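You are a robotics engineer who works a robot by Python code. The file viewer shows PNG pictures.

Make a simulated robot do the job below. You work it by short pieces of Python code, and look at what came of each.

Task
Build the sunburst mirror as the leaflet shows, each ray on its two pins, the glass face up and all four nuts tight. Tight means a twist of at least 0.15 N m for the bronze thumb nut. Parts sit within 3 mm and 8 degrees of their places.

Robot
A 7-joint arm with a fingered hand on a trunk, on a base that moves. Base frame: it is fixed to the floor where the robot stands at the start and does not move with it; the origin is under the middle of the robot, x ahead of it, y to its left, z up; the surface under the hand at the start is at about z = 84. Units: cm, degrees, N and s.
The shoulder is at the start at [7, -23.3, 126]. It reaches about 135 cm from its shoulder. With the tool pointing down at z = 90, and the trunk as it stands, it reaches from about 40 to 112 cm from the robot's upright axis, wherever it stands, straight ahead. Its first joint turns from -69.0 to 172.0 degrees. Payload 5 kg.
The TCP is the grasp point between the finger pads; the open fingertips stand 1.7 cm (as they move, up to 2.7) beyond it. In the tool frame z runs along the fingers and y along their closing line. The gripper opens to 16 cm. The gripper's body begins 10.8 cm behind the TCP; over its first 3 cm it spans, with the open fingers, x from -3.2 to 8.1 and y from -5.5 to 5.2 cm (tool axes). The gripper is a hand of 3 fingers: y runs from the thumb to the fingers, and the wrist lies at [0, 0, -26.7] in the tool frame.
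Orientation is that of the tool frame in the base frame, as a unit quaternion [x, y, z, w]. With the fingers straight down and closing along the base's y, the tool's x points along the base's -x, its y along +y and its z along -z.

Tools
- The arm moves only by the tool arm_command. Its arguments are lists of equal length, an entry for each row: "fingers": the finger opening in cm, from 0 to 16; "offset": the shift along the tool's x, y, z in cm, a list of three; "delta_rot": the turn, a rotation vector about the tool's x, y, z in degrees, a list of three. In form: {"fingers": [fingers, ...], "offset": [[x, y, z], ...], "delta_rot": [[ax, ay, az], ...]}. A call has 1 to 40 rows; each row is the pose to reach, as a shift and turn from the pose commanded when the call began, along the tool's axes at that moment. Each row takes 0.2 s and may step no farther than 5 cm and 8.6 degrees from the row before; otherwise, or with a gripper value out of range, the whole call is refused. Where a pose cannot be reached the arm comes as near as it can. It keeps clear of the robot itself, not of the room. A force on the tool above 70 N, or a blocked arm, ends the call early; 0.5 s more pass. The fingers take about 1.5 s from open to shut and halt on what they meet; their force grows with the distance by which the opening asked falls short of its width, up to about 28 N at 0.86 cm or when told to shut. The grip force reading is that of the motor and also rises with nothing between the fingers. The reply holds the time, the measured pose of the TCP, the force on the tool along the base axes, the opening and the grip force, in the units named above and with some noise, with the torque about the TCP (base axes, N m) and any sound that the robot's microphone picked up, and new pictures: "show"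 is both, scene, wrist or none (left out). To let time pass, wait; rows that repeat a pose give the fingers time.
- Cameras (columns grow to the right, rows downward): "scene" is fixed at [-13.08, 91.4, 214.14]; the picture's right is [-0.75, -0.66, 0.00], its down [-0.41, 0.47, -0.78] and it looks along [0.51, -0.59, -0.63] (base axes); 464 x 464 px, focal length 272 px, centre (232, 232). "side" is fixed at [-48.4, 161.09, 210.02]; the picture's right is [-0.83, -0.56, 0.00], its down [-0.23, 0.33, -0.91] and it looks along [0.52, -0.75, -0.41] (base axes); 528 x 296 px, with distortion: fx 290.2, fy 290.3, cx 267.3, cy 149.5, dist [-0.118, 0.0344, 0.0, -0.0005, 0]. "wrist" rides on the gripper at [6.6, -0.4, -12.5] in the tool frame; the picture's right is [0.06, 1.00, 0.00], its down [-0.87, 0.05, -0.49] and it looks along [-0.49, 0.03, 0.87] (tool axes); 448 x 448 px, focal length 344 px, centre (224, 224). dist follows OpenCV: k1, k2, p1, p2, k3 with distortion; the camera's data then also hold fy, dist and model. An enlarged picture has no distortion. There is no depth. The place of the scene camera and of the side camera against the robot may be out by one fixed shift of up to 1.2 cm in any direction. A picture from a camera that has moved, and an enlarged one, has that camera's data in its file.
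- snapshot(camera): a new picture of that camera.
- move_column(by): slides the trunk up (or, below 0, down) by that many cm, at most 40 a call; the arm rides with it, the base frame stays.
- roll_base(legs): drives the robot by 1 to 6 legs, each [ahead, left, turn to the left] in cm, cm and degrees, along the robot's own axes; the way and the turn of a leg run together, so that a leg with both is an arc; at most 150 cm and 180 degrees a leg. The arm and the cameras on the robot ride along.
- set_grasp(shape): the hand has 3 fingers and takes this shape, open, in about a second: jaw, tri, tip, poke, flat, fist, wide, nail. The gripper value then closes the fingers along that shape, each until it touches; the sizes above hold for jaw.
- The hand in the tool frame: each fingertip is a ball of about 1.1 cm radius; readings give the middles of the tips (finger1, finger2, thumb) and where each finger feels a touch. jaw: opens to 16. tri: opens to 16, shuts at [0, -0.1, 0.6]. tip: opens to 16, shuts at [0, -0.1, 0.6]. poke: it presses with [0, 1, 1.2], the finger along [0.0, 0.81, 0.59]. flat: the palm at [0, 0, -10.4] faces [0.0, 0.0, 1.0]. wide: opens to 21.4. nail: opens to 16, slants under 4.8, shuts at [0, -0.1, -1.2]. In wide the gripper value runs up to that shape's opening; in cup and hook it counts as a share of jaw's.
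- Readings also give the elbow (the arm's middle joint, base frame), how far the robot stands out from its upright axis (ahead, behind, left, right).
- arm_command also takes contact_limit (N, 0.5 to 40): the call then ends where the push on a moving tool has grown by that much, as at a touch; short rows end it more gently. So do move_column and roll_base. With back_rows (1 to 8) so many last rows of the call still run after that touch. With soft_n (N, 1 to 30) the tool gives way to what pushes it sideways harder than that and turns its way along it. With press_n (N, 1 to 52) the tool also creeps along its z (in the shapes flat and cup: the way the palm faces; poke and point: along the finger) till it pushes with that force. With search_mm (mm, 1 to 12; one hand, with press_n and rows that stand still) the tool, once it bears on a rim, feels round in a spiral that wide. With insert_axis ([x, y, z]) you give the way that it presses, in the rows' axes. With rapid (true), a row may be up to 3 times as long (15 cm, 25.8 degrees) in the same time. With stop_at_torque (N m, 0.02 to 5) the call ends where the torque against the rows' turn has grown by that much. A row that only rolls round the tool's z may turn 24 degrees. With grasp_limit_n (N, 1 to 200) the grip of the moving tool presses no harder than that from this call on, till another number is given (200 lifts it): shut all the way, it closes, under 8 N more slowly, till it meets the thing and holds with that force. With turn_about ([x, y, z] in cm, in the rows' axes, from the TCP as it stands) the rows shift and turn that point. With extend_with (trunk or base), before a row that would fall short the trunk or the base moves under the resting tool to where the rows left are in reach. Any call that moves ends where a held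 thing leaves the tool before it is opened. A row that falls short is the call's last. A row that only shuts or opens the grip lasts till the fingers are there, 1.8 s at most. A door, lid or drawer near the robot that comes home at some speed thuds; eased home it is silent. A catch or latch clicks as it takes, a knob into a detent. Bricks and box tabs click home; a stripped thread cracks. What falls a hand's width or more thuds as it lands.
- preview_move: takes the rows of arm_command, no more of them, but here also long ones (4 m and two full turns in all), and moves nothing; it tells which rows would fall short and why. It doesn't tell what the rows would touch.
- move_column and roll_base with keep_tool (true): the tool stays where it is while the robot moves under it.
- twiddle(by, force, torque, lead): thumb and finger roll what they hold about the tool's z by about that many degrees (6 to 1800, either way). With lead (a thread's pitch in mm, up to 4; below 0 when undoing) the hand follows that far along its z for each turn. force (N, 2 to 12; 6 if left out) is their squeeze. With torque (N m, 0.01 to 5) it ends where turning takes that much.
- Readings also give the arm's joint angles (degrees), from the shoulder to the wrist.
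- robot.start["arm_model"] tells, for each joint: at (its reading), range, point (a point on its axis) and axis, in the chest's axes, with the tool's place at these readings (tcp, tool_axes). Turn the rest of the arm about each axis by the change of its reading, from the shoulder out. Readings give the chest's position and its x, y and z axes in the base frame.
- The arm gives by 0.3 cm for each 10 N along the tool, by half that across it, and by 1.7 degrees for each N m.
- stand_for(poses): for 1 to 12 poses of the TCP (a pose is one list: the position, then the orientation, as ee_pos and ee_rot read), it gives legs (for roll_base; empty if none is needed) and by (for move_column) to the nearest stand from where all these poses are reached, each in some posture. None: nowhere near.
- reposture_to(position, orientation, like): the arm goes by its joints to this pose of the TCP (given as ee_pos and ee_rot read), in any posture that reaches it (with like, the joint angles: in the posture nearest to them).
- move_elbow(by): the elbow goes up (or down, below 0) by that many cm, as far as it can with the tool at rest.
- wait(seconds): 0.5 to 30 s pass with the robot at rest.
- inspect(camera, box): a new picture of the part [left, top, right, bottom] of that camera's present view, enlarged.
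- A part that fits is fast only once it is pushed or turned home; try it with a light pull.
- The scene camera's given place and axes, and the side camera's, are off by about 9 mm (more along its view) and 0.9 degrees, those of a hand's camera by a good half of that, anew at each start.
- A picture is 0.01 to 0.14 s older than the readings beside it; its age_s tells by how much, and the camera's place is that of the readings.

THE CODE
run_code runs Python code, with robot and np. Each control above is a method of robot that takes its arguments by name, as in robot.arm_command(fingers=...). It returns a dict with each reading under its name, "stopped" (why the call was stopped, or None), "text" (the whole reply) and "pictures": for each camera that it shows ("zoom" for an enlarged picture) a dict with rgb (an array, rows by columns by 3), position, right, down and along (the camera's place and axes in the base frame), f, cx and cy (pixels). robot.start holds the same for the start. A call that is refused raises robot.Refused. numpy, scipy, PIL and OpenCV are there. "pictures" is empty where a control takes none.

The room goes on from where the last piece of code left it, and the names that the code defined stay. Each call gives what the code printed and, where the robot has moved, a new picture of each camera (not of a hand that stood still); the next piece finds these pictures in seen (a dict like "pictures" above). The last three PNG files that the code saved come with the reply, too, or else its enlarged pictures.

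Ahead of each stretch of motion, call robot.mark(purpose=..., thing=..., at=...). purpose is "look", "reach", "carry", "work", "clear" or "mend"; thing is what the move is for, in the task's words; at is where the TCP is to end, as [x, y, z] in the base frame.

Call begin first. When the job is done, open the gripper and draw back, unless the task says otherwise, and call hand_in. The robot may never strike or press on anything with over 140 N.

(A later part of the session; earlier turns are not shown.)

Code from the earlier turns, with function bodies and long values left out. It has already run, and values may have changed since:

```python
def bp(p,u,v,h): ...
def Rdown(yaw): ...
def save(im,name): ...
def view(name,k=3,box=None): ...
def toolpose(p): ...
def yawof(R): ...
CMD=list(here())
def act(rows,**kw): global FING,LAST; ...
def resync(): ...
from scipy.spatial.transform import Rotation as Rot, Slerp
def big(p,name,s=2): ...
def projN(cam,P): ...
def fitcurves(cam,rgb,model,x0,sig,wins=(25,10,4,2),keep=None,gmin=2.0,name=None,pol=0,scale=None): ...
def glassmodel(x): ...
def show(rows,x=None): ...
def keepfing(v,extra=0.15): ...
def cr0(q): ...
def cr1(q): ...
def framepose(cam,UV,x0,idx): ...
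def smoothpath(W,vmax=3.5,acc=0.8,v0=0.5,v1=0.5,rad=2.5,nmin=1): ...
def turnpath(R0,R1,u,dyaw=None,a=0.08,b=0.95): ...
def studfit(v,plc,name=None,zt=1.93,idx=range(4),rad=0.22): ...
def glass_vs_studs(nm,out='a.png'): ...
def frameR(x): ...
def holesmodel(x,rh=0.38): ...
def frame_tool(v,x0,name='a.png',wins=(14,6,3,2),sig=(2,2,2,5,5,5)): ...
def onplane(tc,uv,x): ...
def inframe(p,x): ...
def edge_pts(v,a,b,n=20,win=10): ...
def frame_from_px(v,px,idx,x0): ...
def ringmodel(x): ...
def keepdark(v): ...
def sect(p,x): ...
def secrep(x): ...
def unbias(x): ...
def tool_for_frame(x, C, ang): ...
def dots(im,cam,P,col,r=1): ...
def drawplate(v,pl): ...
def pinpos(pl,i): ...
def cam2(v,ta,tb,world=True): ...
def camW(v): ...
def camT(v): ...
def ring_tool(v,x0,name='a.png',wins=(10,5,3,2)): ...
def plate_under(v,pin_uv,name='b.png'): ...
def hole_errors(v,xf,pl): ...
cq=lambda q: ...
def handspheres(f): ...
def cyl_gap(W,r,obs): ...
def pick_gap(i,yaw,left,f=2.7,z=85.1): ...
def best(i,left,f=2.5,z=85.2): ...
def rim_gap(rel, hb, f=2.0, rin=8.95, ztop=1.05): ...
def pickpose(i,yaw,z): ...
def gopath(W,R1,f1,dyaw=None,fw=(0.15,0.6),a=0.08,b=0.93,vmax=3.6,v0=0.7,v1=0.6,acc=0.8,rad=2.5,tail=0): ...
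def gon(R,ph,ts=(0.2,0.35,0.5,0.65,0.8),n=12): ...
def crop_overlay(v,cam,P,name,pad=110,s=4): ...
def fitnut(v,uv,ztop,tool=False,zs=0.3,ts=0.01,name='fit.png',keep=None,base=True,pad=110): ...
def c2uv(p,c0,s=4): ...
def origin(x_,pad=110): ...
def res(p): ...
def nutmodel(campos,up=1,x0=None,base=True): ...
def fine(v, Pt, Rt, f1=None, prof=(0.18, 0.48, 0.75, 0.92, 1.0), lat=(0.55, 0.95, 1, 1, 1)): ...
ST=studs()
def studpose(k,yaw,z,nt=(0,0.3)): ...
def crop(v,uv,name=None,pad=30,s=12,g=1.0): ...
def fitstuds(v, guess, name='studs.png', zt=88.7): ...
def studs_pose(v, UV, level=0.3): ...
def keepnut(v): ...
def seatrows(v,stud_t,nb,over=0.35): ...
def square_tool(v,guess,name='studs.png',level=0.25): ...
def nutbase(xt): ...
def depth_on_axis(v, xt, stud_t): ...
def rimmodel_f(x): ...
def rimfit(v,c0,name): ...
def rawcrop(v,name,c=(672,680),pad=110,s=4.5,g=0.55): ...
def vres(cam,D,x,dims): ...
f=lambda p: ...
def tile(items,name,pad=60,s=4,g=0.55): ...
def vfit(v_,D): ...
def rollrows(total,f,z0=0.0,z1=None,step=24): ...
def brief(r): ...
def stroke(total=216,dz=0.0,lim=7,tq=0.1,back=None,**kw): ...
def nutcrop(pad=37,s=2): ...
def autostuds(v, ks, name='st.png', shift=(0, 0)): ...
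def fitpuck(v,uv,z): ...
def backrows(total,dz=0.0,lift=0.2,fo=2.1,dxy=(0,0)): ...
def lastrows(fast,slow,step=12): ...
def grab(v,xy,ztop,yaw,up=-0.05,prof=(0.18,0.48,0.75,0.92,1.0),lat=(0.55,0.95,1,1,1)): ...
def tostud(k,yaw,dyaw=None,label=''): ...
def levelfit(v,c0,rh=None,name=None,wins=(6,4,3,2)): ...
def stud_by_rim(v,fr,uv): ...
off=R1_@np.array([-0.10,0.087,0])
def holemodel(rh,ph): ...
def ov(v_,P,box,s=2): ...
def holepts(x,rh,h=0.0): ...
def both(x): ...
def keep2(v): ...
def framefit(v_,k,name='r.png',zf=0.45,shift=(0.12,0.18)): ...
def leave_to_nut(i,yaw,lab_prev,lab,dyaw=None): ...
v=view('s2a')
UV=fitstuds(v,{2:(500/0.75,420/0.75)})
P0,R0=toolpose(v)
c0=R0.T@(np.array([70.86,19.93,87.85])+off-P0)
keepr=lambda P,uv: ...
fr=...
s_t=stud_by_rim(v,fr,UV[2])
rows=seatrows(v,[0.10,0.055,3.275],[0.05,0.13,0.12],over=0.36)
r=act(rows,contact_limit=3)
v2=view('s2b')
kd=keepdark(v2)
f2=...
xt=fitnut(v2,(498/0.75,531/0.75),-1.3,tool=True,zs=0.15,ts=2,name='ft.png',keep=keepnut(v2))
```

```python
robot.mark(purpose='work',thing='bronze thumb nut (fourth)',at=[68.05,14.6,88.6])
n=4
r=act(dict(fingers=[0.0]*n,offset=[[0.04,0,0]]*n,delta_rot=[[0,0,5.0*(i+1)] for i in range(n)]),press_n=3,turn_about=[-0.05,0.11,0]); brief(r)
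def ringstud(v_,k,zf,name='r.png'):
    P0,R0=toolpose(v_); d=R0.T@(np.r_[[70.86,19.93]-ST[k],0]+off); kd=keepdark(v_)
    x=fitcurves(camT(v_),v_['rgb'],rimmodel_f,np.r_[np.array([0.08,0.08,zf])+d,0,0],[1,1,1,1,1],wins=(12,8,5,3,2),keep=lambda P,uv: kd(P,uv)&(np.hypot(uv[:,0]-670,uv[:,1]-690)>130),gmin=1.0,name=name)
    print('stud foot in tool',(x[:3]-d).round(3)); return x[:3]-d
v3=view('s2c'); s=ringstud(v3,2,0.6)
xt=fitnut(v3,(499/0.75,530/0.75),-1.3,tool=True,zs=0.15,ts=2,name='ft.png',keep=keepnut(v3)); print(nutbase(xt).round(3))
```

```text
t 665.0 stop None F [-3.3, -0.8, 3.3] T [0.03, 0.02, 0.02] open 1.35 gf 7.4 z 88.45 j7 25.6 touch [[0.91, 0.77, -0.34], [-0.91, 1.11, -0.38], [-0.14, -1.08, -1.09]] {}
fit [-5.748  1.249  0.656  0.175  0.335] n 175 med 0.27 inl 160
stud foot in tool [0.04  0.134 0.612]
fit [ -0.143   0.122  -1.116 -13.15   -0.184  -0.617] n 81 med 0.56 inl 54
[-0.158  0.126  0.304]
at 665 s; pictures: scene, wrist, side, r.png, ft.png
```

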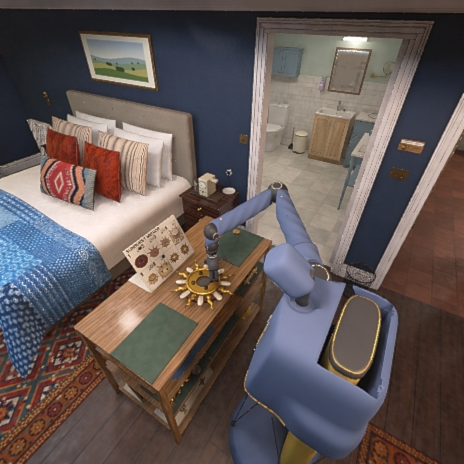

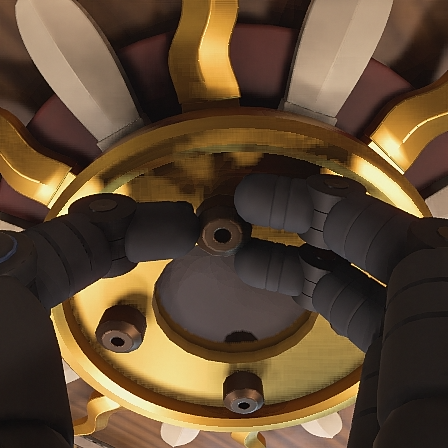

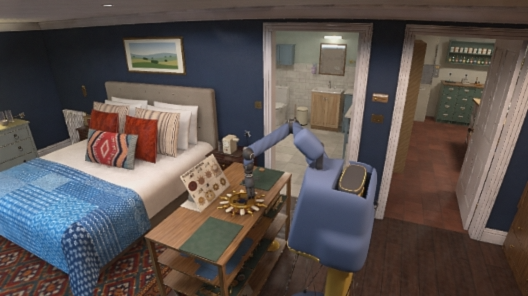

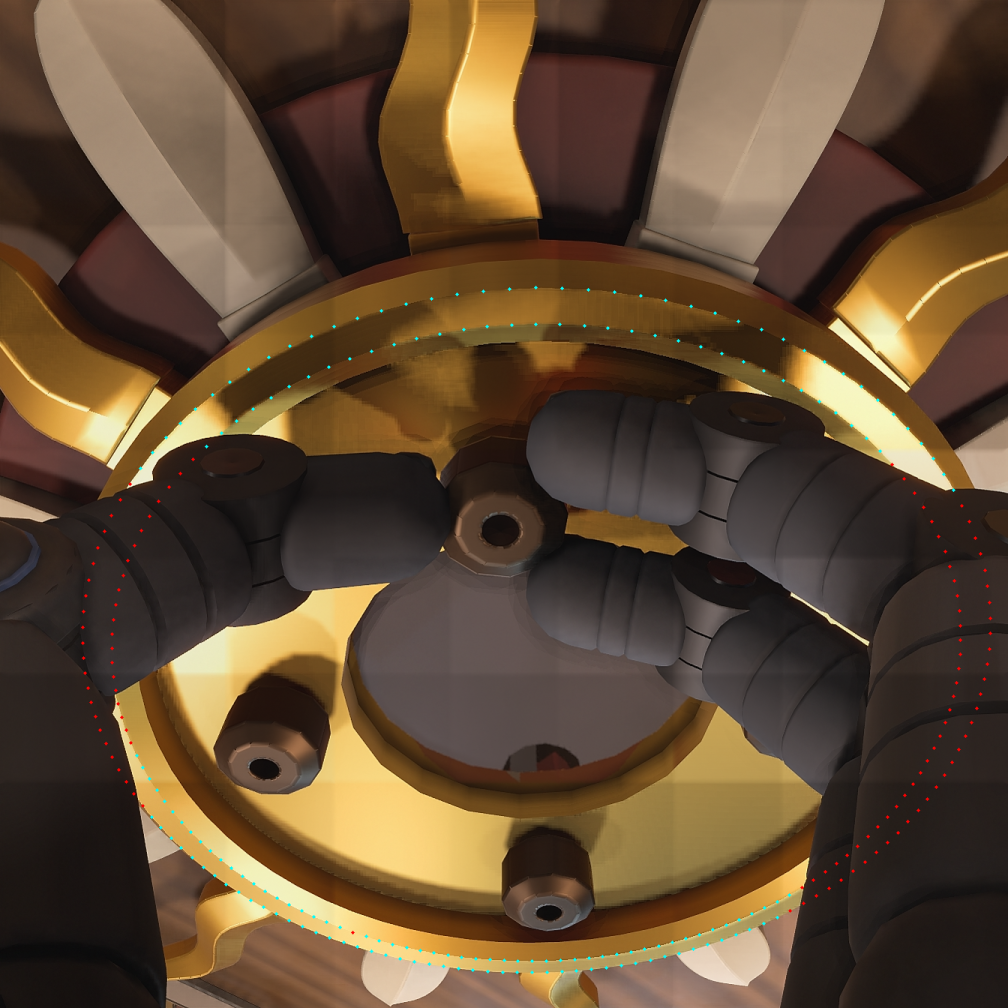

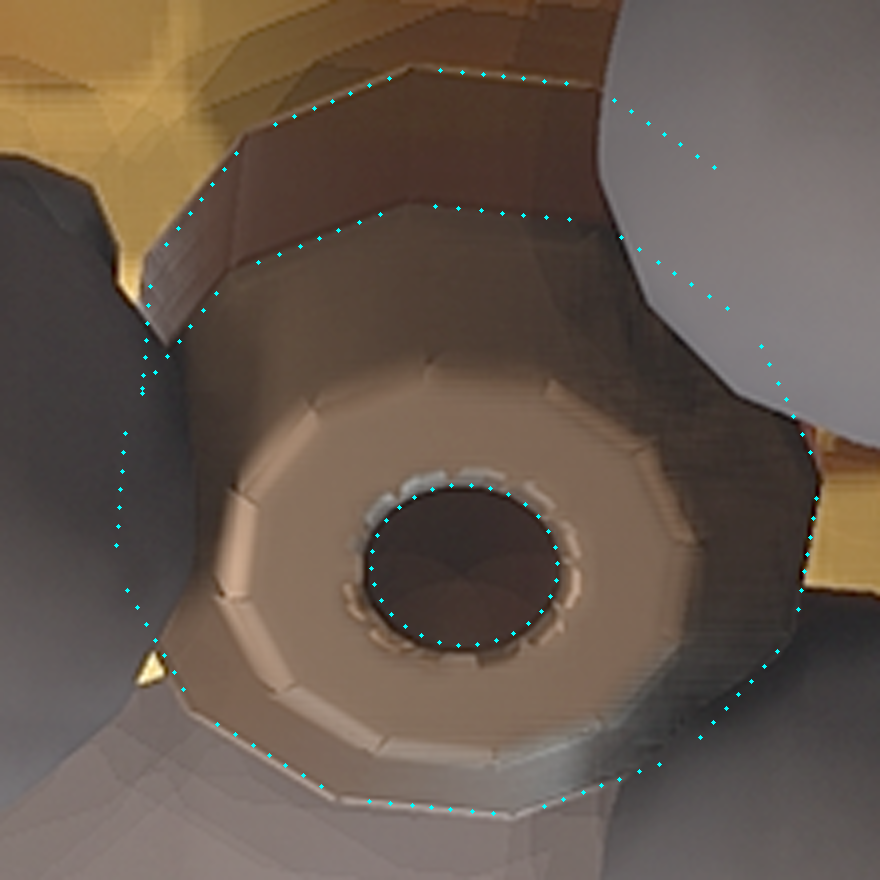

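```python
ims=[]
r=stroke(325,dz=-0.25,back=188,dxy=(-0.05,0.15),lift=0.15,lim=6); ims.append(nutcrop())
for dz in (0.04,0.04):
    if r['stopped']: break
    r=stroke(325,dz=dz,lift=0.18,lim=6); ims.append(nutcrop())
save(np.hstack(ims),'seq.png'); print(r['joint angles'])
```

```text
t 670.2 stop None F [0.1, 0.0, 3.6] T [-0.01, 0.01, -0.03] open 1.18 gf 4.5 z 88.69 j7 -161.3 touch [[1.03, 0.8, -0.34], [-0.72, 0.75, -0.92], [-0.01, -1.22, -0.87]] {}
t 673.8 stop None F [0.3, 3.2, 1.0] T [0.0, 0.03, 0.0] open 1.12 gf 6.3 z 88.55 j7 162.8 touch [[0.94, 0.63, -0.24], [-0.92, 0.65, -0.33], [-0.11, -1.21, -0.83]] {}
t 679.9 stop None F [-0.6, -1.0, 0.9] T [0.03, -0.05, -0.01] open 1.06 gf 5.7 z 88.55 j7 -161.1 touch [[0.88, 0.89, -0.41], [-0.84, 0.57, -0.46], [0.02, -1.19, -0.92]] {}
t 683.5 stop None F [2.6, -1.6, 1.6] T [-0.03, 0.0, 0.04] open 1.05 gf 6.1 z 88.5 j7 162.8 touch [[0.87, 0.87, -0.18], [-0.86, 0.64, -0.21], [-0.09, -1.13, -0.81]] {}
t 689.4 stop None F [0.7, -2.2, 2.2] T [0.02, -0.03, 0.04] open 1.08 gf 6.0 z 88.53 j7 -160.5 touch [None, [-0.77, 0.41, -0.31], [0.0, -1.28, -0.86]] {}
t 693.0 stop None F [3.1, 0.1, 0.8] T [0.01, -0.02, 0.03] open 1.09 gf 5.3 z 88.64 j7 162.8 touch [[0.83, 0.83, -0.23], [-0.79, 0.7, -0.15], [0.07, -1.1, -0.82]] {}
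[106.7, 52.4, -113.6, 121.6, -76.0, 2.9, 162.8]
at 693 s; pictures: scene, wrist, side, seq.png
```

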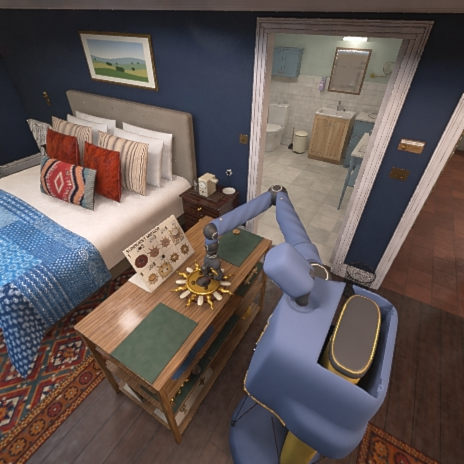

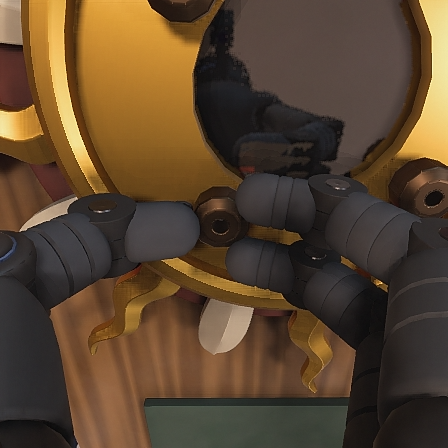

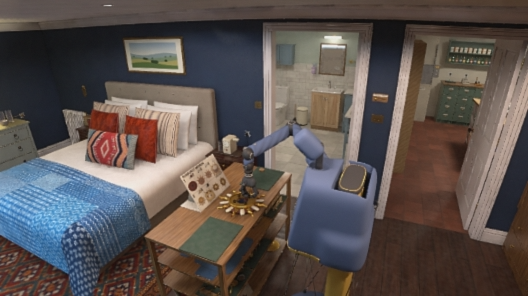

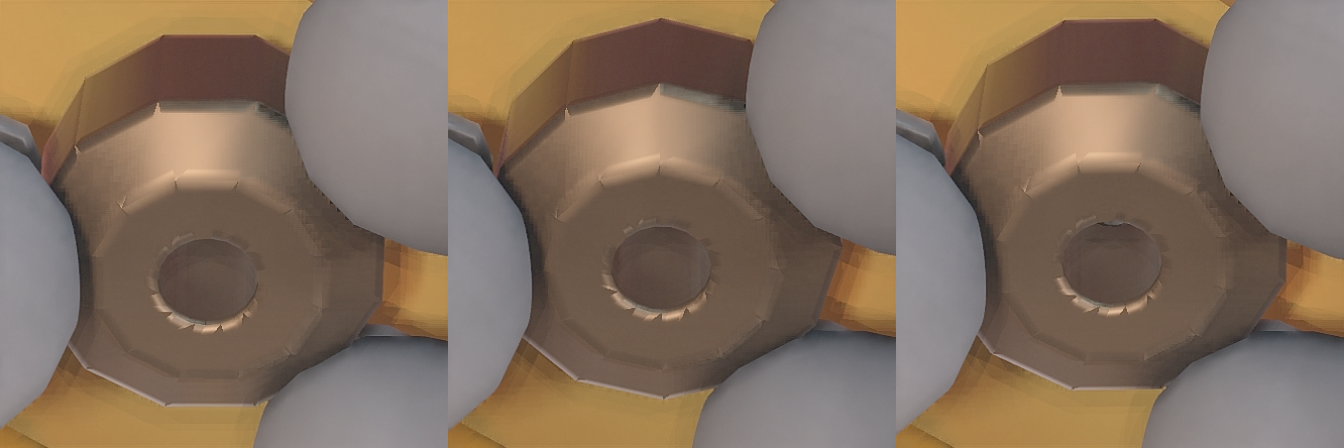

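```python
ims=[]
r=stroke(325,dz=0.0,lift=0.2,lim=6); ims.append(nutcrop())
if not r['stopped']:
    r=act(backrows(326,0.02,lift=0.2),grasp_limit_n=7); brief(r); ims.append(nutcrop())
    r=act(lastrows(140,36,step=6),stop_at_torque=0.08); brief(r); print(r['fingertips']); ims.append(nutcrop())
save(np.hstack(ims),'seq.png')
```

```text
t 698.9 stop None F [-1.8, -0.8, 2.4] T [-0.03, -0.02, -0.06] open 1.21 gf 4.0 z 88.55 j7 -160.8 touch [[0.96, 0.95, -0.22], [-0.79, 0.59, -0.31], [-0.1, -1.17, -0.64]] {}
t 702.6 stop None F [1.5, 2.6, 1.0] T [0.01, 0.05, 0.03] open 1.07 gf 5.9 z 88.64 j7 162.8 touch [[0.93, 0.8, -0.19], [-0.92, 0.77, -0.05], [-0.07, -1.04, -0.64]] {}
t 708.3 stop None F [1.3, -1.3, -0.4] T [0.0, -0.01, -0.05] open 1.05 gf 5.3 z 88.6 j7 -162.0 touch [[0.87, 0.78, -0.2], [-0.82, 0.49, -0.22], [0.0, -1.32, -0.71]] {}
t 711.2 stop None F [-0.4, 5.7, 1.5] T [0.01, -0.01, 0.04] open 0.93 gf 7.3 z 88.49 j7 13.3 touch [[0.94, 0.57, -0.15], [-0.85, 0.6, -0.27], [-0.25, -1.35, -0.26]] {}
[[1.51, 1.25, -1.09], [-1.46, 1.31, -1.1], [0.01, -2.15, -1.36]]
at 711 s; pictures: scene, wrist, side, seq.png
```

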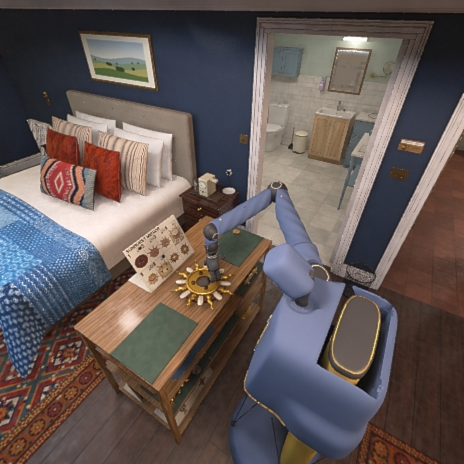

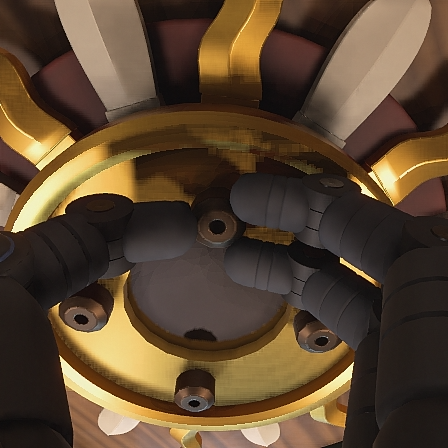

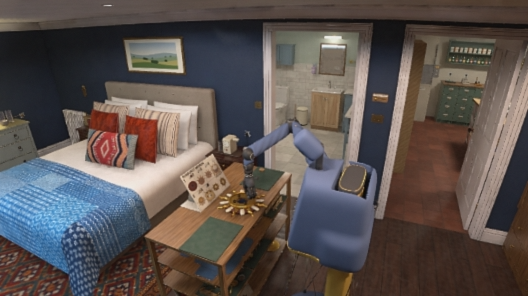

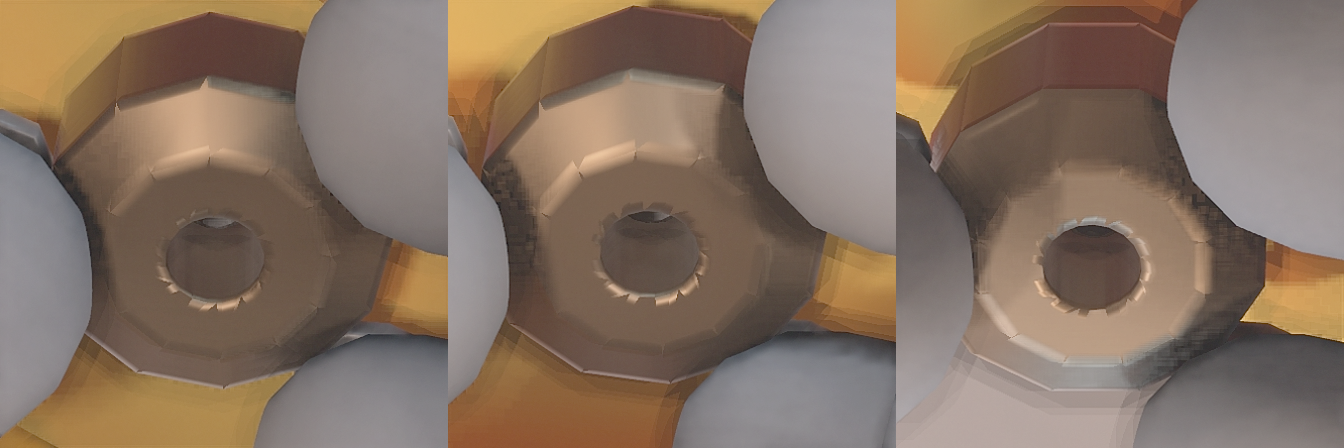

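```python
ims=[]
r=act(dict(fingers=[0.0]*2,offset=[[0,0,0.0],[0,0,0.0]],delta_rot=[[0,0,0]]*2),grasp_limit_n=20); brief(r); print(r['fingertips']); ims.append(nutcrop())
r=act(rollrows(28,0.0,step=2),stop_at_torque=0.21); brief(r); print(r['fingertips']); ims.append(nutcrop())
save(np.hstack(ims),'seq.png')
```

```text
t 711.7 stop None F [-0.2, 4.7, 1.0] T [0.01, 0.02, 0.01] open 0.88 gf 19.6 z 88.5 j7 13.3 touch [[0.94, 0.72, -0.2], [-0.91, 0.63, -0.19], [-0.34, -1.31, -0.31]] {}
[[1.47, 1.38, -1.14], [-1.46, 1.31, -1.1], [0.01, -2.15, -1.36]]
t 715.1 stop None F [-0.2, 2.6, 1.6] T [-0.02, -0.06, 0.15] open 0.84 gf 19.8 z 88.5 j7 40.7 touch [[0.91, 0.75, -0.22], [-0.93, 0.69, -0.04], [-0.48, -1.13, -0.28]] {}
[[1.54, 1.26, -1.11], [-1.46, 1.31, -1.1], [0.03, -1.97, -1.26]]
at 715 s; pictures: scene, wrist, side, seq.png
```

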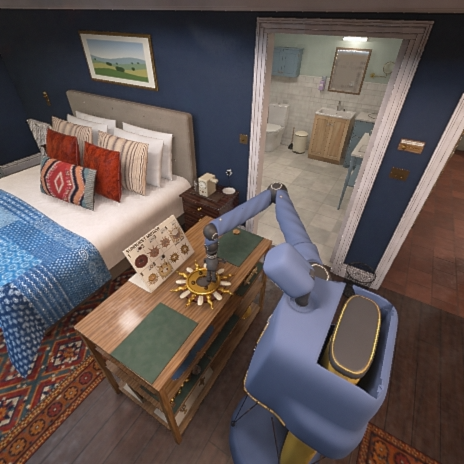

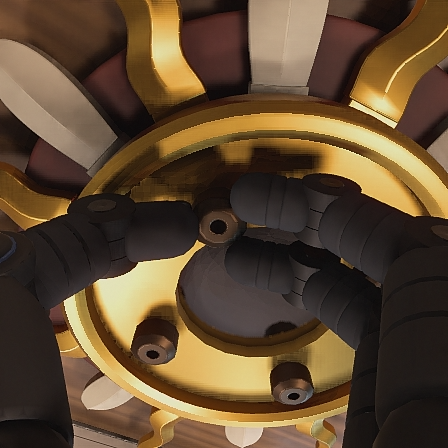

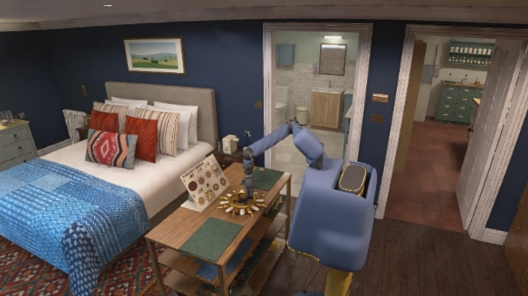

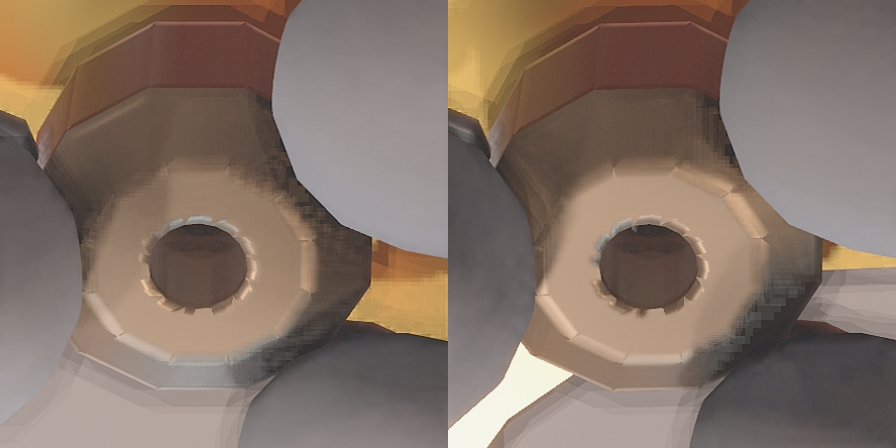

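```python
r=act(rollrows(12,0.0,step=1.5),stop_at_torque=0.13); brief(r); print(r['fingertips']); ims.append(nutcrop())
save(np.hstack(ims),'seq.png')
```

```text
t 717.0 stop None F [0.2, 3.3, -0.4] T [-0.05, 0.0, 0.2] open 0.78 gf 19.7 z 88.52 j7 52.8 touch [[0.9, 0.59, -0.07], [-0.9, 0.65, -0.08], [0.18, -1.22, -0.37]] {}
[[1.54, 1.26, -1.11], [-1.47, 1.43, -1.04], [0.03, -1.97, -1.26]]
at 717 s; pictures: scene, wrist, side, seq.png
```

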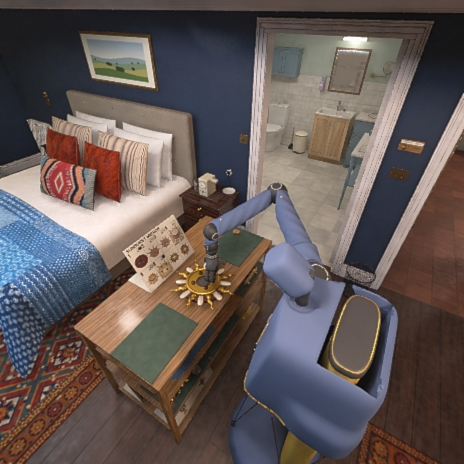

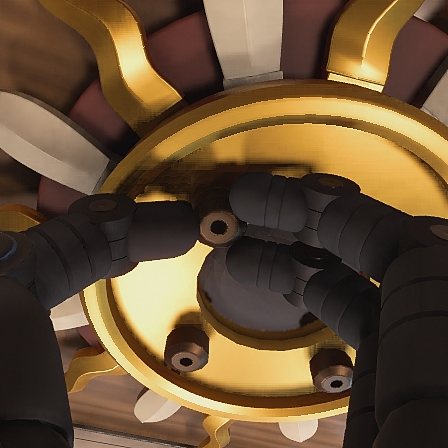

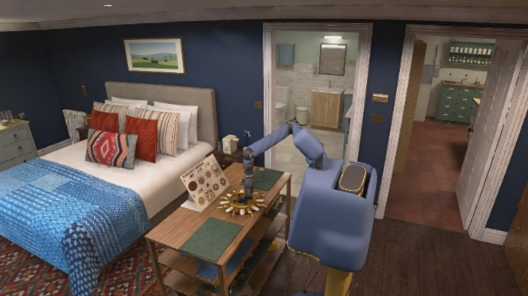

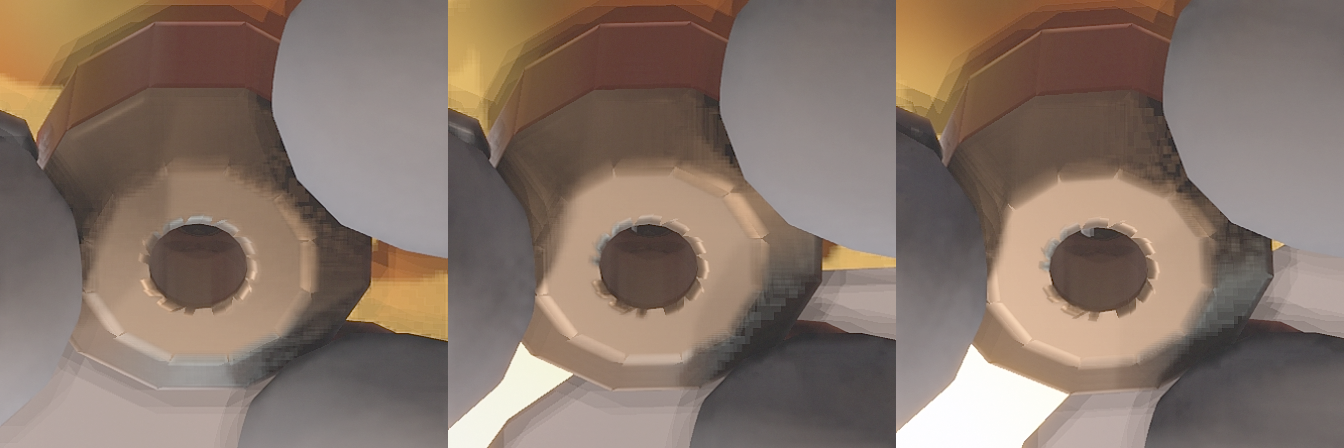

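```python
r=act(rollrows(8,0.0,step=1.35),stop_at_torque=0.11); brief(r); print(r['fingertips']); ims.append(nutcrop())
save(np.hstack(ims[-3:]),'seq.png')
v=view('s2z'); big(v,'s2z.png',0.75)
```

```text
t 719.1 stop None F [0.2, 3.6, 2.0] T [0.0, -0.03, 0.29] open 0.79 gf 20.3 z 88.52 j7 60.2 touch [[0.89, 0.63, -0.19], [-0.91, 0.74, -0.15], [0.33, -1.24, -0.19]] {}
[[1.54, 1.26, -1.11], [-1.47, 1.43, -1.04], [0.03, -1.97, -1.26]]
at 719 s; pictures: scene, wrist, side, seq.png, s2z.png
```

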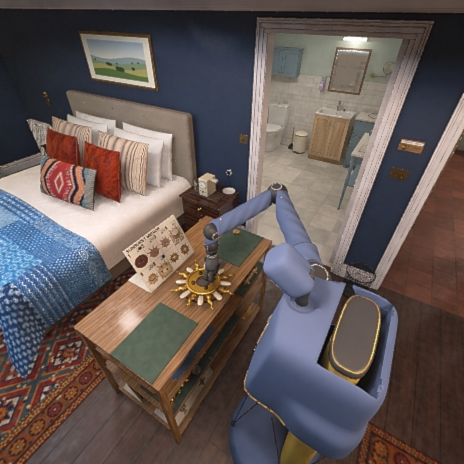

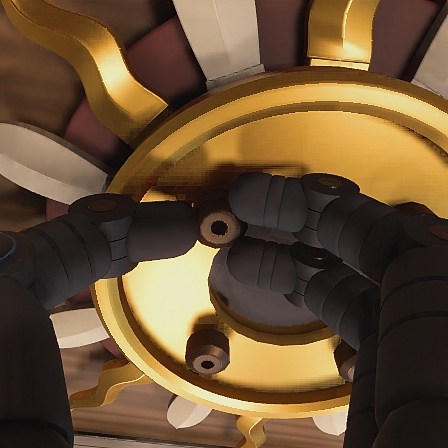

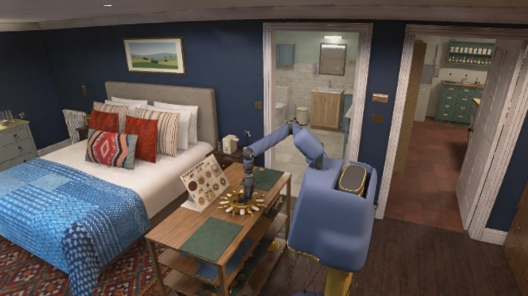

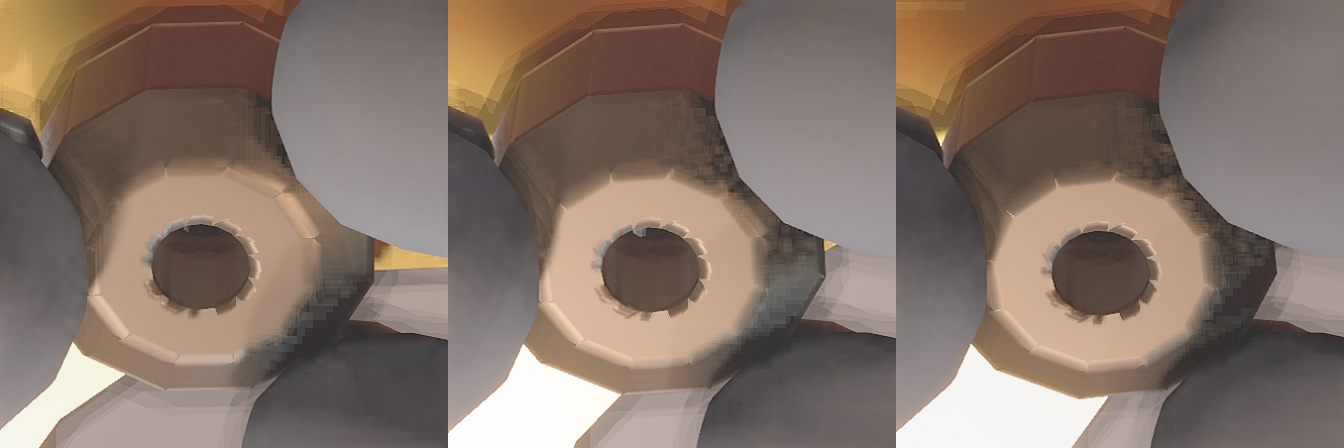

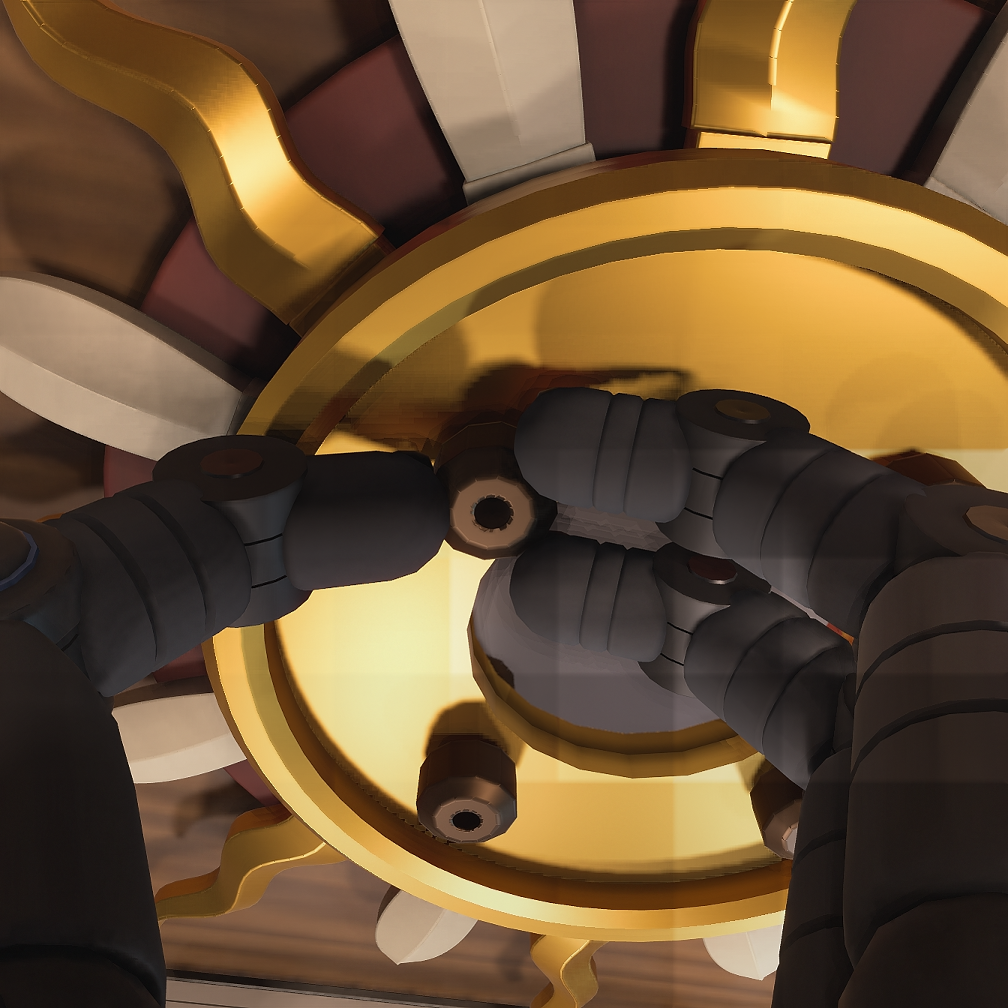

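```python
resync(); P0=CMD[0].copy()
robot.mark(purpose='clear',thing='bronze thumb nut (fourth)',at=[float(P0[0]),float(P0[1]),91.0])
r=act(dict(fingers=[1.8],offset=[[0,0,0]],delta_rot=[[0,0,0]])); brief(r)
v=view('s2y'); s=ringstud(v,2,0.65,name='r.png')
P0,R0=toolpose(v); CMD[0]=P0.copy(); CMD[1]=R0.copy()
S2w=P0+R0@(s-[0.13,0,0]); R1=Rdown(-20).as_matrix()
Pg=np.r_[S2w[:2]+ST[1]-ST[2],S2w[2]+2.3]-R1@np.array([0,0.08,0])
rows=gopath([P0+[0,0,2.9],np.r_[Pg[:2],P0[2]+2.9],Pg],R1,2.4,fw=(0.12,0.5),a=0.2,b=0.9,rad=1.2,vmax=2.2,v0=0.6,v1=0.5,acc=0.6)
show(rows)
robot.mark(purpose='reach',thing='bronze thumb nut (first)',at=[float(Pg[0]),float(Pg[1]),88.45])
```

```text
t 721.3 stop None F [-0.3, -0.8, -0.3] T [0.04, -0.03, 0.02] open 1.85 gf 0.0 z 88.41 j7 60.9 touch [None, None, [0.1, -1.17, -0.68]] {}
fit [-3.867  4.2    0.629  0.009  0.216] n 161 med 0.23 inl 157
stud foot in tool [ 0.241 -0.028  0.609]
[68.16 14.73 89.05] 16.9 1.8
[68.16 14.73 90.11] 16.9 1.83
[67.87 15.6  91.24] 12.7 2.05
[67.33 17.26 91.42] 4.5 2.3
[66.79 18.94 91.42] -3.6 2.4
[66.24 20.61 91.41] -11.7 2.4
[65.78 22.03 91.24] -18.7 2.4
[65.56 22.7  90.65] -20.0 2.4
[65.56 22.71 90.21] -20.0 2.4
at 721 s; pictures: scene, wrist, side, r.png
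```

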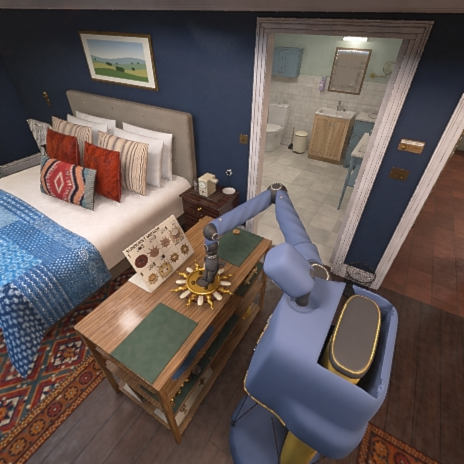

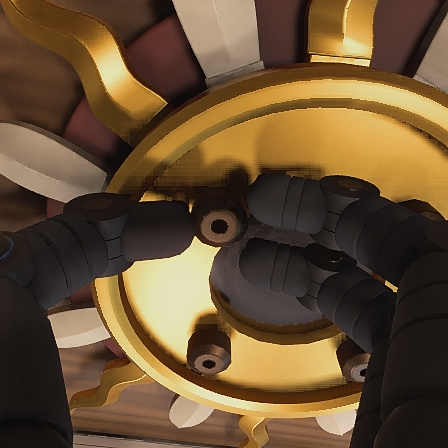

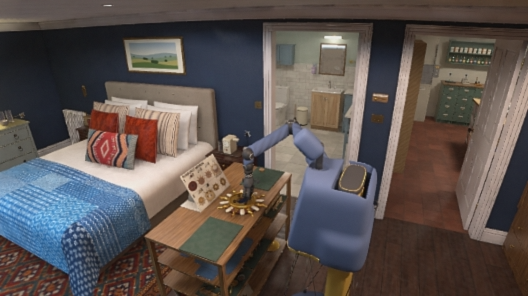

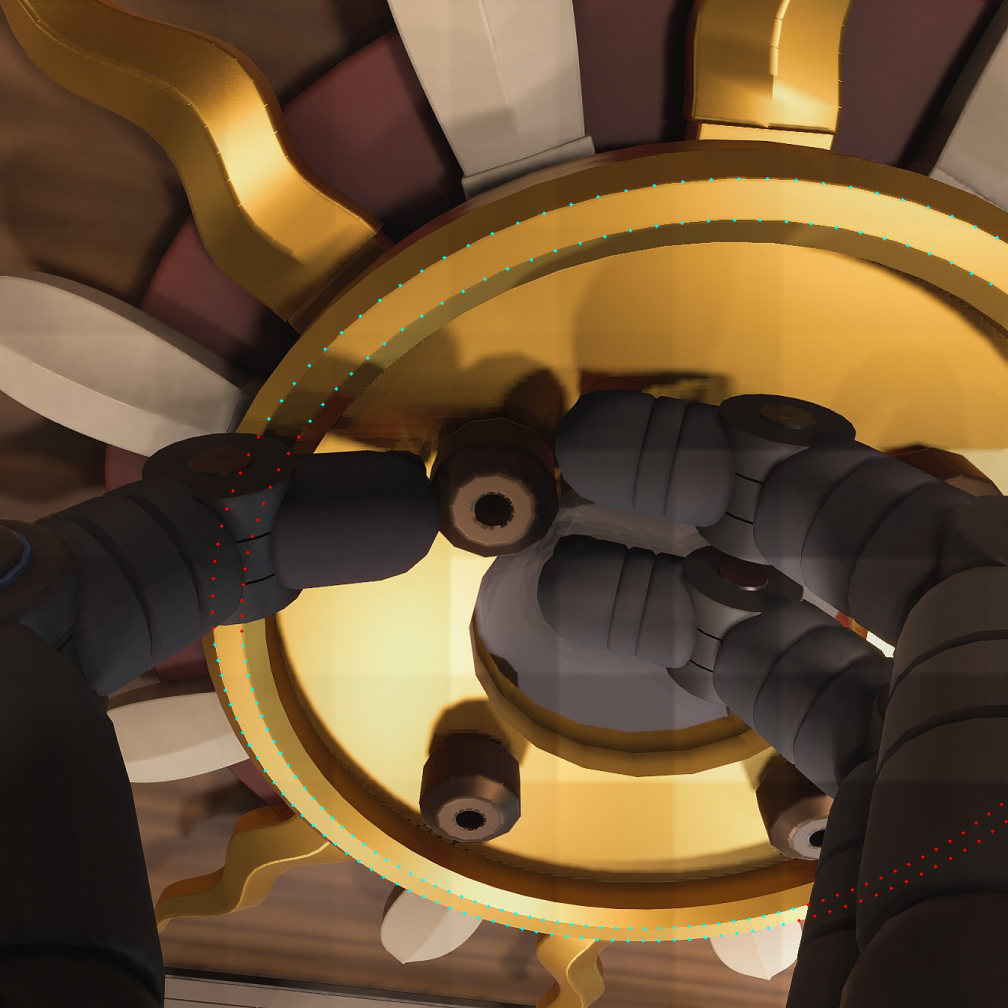

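```python
r=act(rows); brief(r)
v=view('k1a'); s=ringstud(v,1,2.3,name='r.png')
ct=camT(v); uv=projN(ct,np.array([s-[0,0,1.6]]))[0]
xt0=fitnut(v,uv,s[2]-1.4,tool=True,zs=0.2,ts=0.3,name='ft.png',keep=keepnut(v)); print(yawof(toolpose(v)[1]))
```

```text
t 723.4 stop None F [-0.5, 0.3, -0.7] T [0.01, -0.02, 0.01] open 2.26 gf 0.0 z 90.02 j7 108.0 touch None {}
fit [-5.713 -0.611  2.226 -0.239 -0.222] n 190 med 0.24 inl 172
stud foot in tool [0.134 0.323 2.243]
fit [-0.013  0.31   0.868 18.768 -0.825 -1.669] n 132 med 0.52 inl 105
-19.992405546639947
at 723 s; pictures: scene, wrist, side, r.png, ft.png
```

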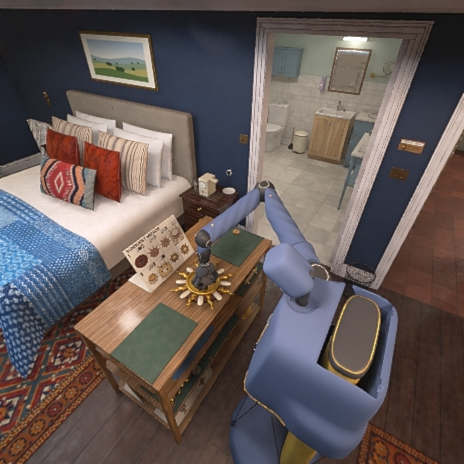

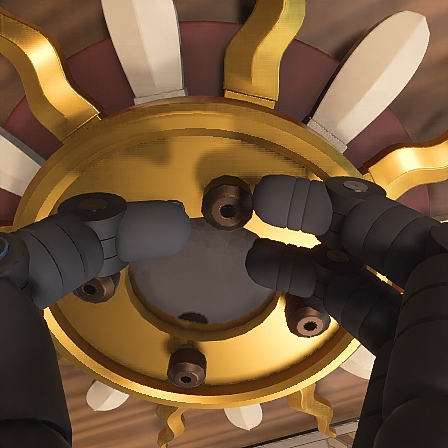

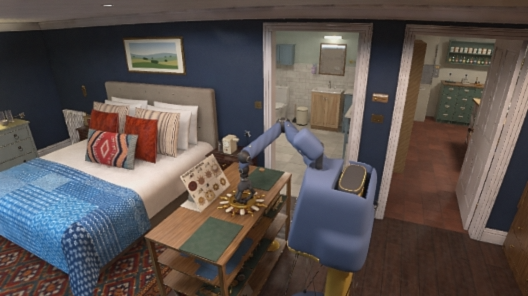

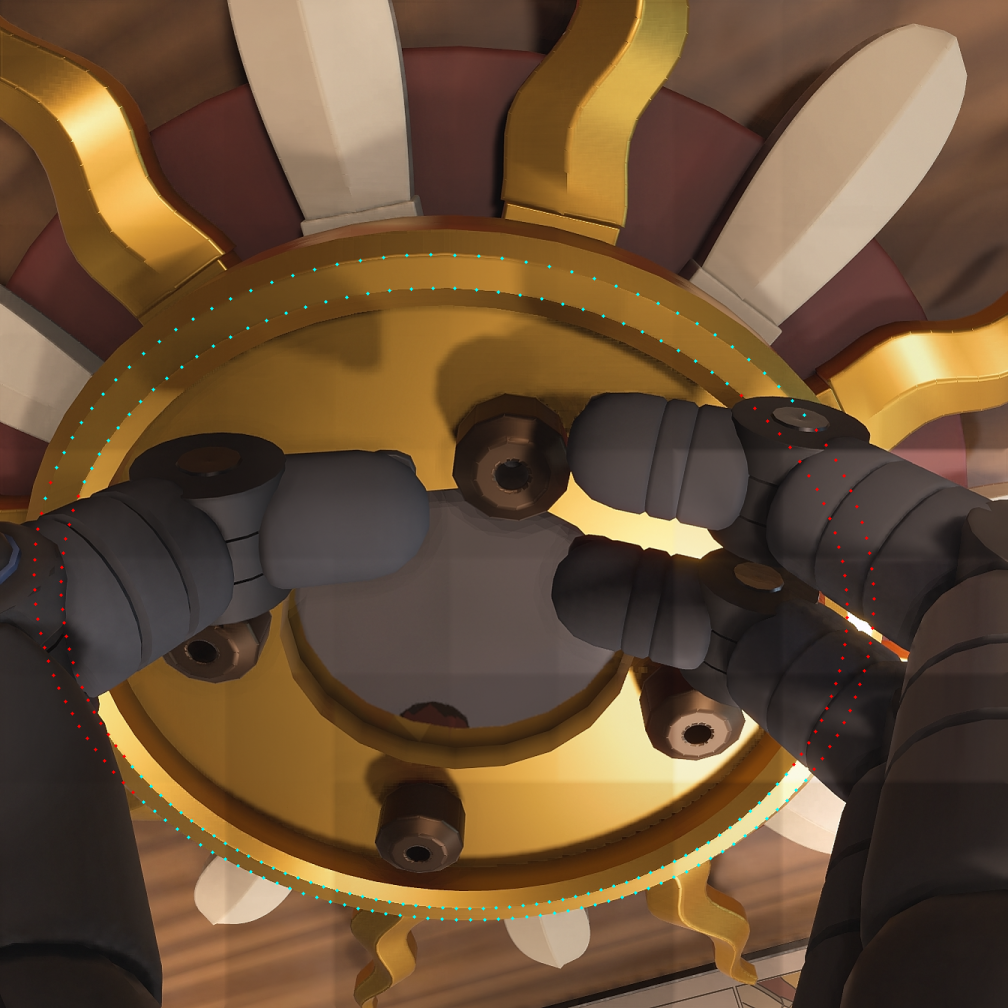

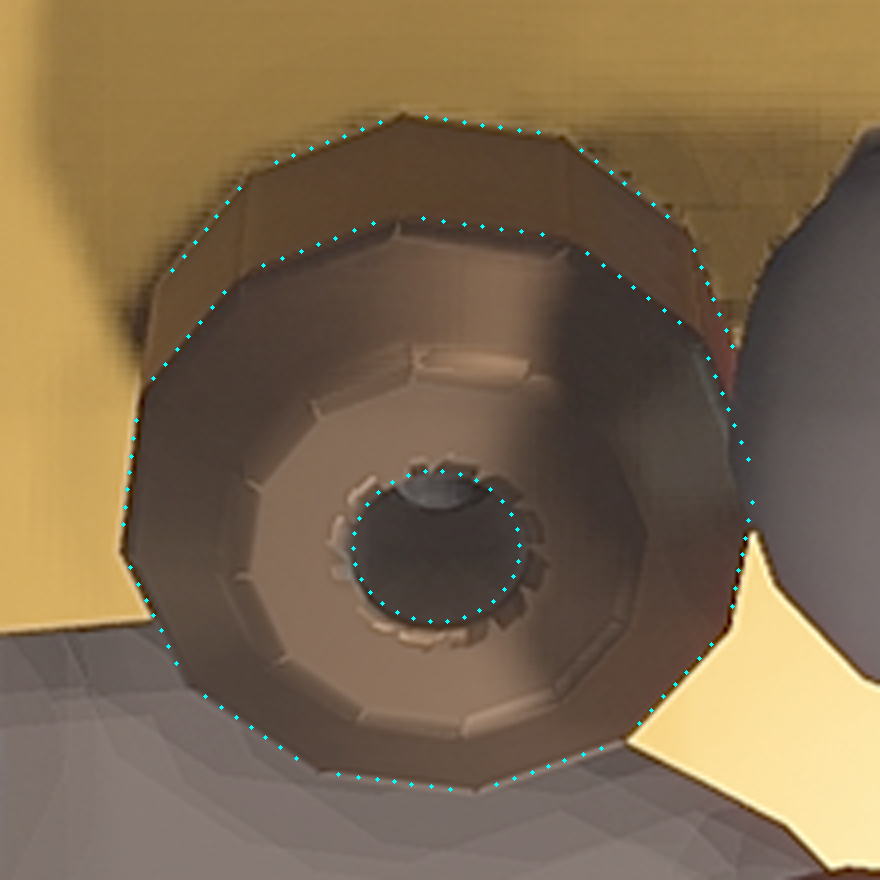

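```python
rows=dict(fingers=[2.4,2.4,2.4,2.4,0.0],offset=[[0,0.16,0.4],[0,0.24,1.05],[0,0.24,1.5],[0,0.24,1.66],[0,0.24,1.66]],delta_rot=[[0,0,0]]*5)
r=act(rows,grasp_limit_n=7); brief(r)
robot.mark(purpose='work',thing='bronze thumb nut (first)',at=[65.56,22.71,88.45])
r=act(dict(fingers=[0.0]*2,offset=[[0,0,0.0]]*2,delta_rot=[[0,0,0]]*2),grasp_limit_n=20); brief(r); print(r['fingertips']); ims=[nutcrop()]
va1=view('k1b'); ya=yawof(Rot.from_quat(r['ee_rot']).as_matrix())
r=act(rollrows(7,0.0,step=1),stop_at_torque=0.22); brief(r); print(r['fingertips']); ims.append(nutcrop())
va2=view('k1c'); save(np.hstack(ims),'seq.png')
for v_ in (va1,va2):
    xt=fitnut(v_,(668,688),-0.85,tool=True,zs=0.2,ts=0.3,name='ft.png',keep=keepnut(v_)); print(yawof(toolpose(v_)[1]))
```

```text
t 725.5 stop None F [-1.7, 3.5, 2.0] T [-0.05, 0.0, 0.0] open 1.15 gf 1.5 z 88.57 j7 107.8 touch [[0.76, 0.71, -0.27], None, [0.03, -1.24, -0.69]] {}
t 726.1 stop None F [-2.3, 2.6, 2.1] T [-0.01, -0.02, 0.02] open 1.04 gf 7.9 z 88.55 j7 107.7 touch [[0.85, 0.58, -0.3], [-0.95, 0.97, -0.23], [-0.05, -1.24, -0.72]] {}
[[1.51, 1.31, -1.12], [-1.53, 1.77, -1.21], [0.0, -2.03, -1.3]]
t 728.0 stop None F [-4.7, 2.9, 1.2] T [0.03, 0.01, 0.1] open 0.92 gf 18.7 z 88.59 j7 114.5 touch [[0.96, 0.56, -0.19], [-0.85, 1.02, -0.15], [-0.18, -1.2, -0.37]] {}
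[[1.46, 1.12, -1.15], [-1.53, 1.7, -1.07], [0.0, -2.03, -1.3]]
fit [ -0.088   0.039  -0.866 -10.328   0.151   3.127] n 97 med 0.48 inl 64
-19.95772028862961
fit [-0.175  0.051 -0.702 16.375 -0.12   1.998] n 82 med 0.35 inl 60
-26.76344445131708
at 728 s; pictures: scene, wrist, side, seq.png, ft.png
```

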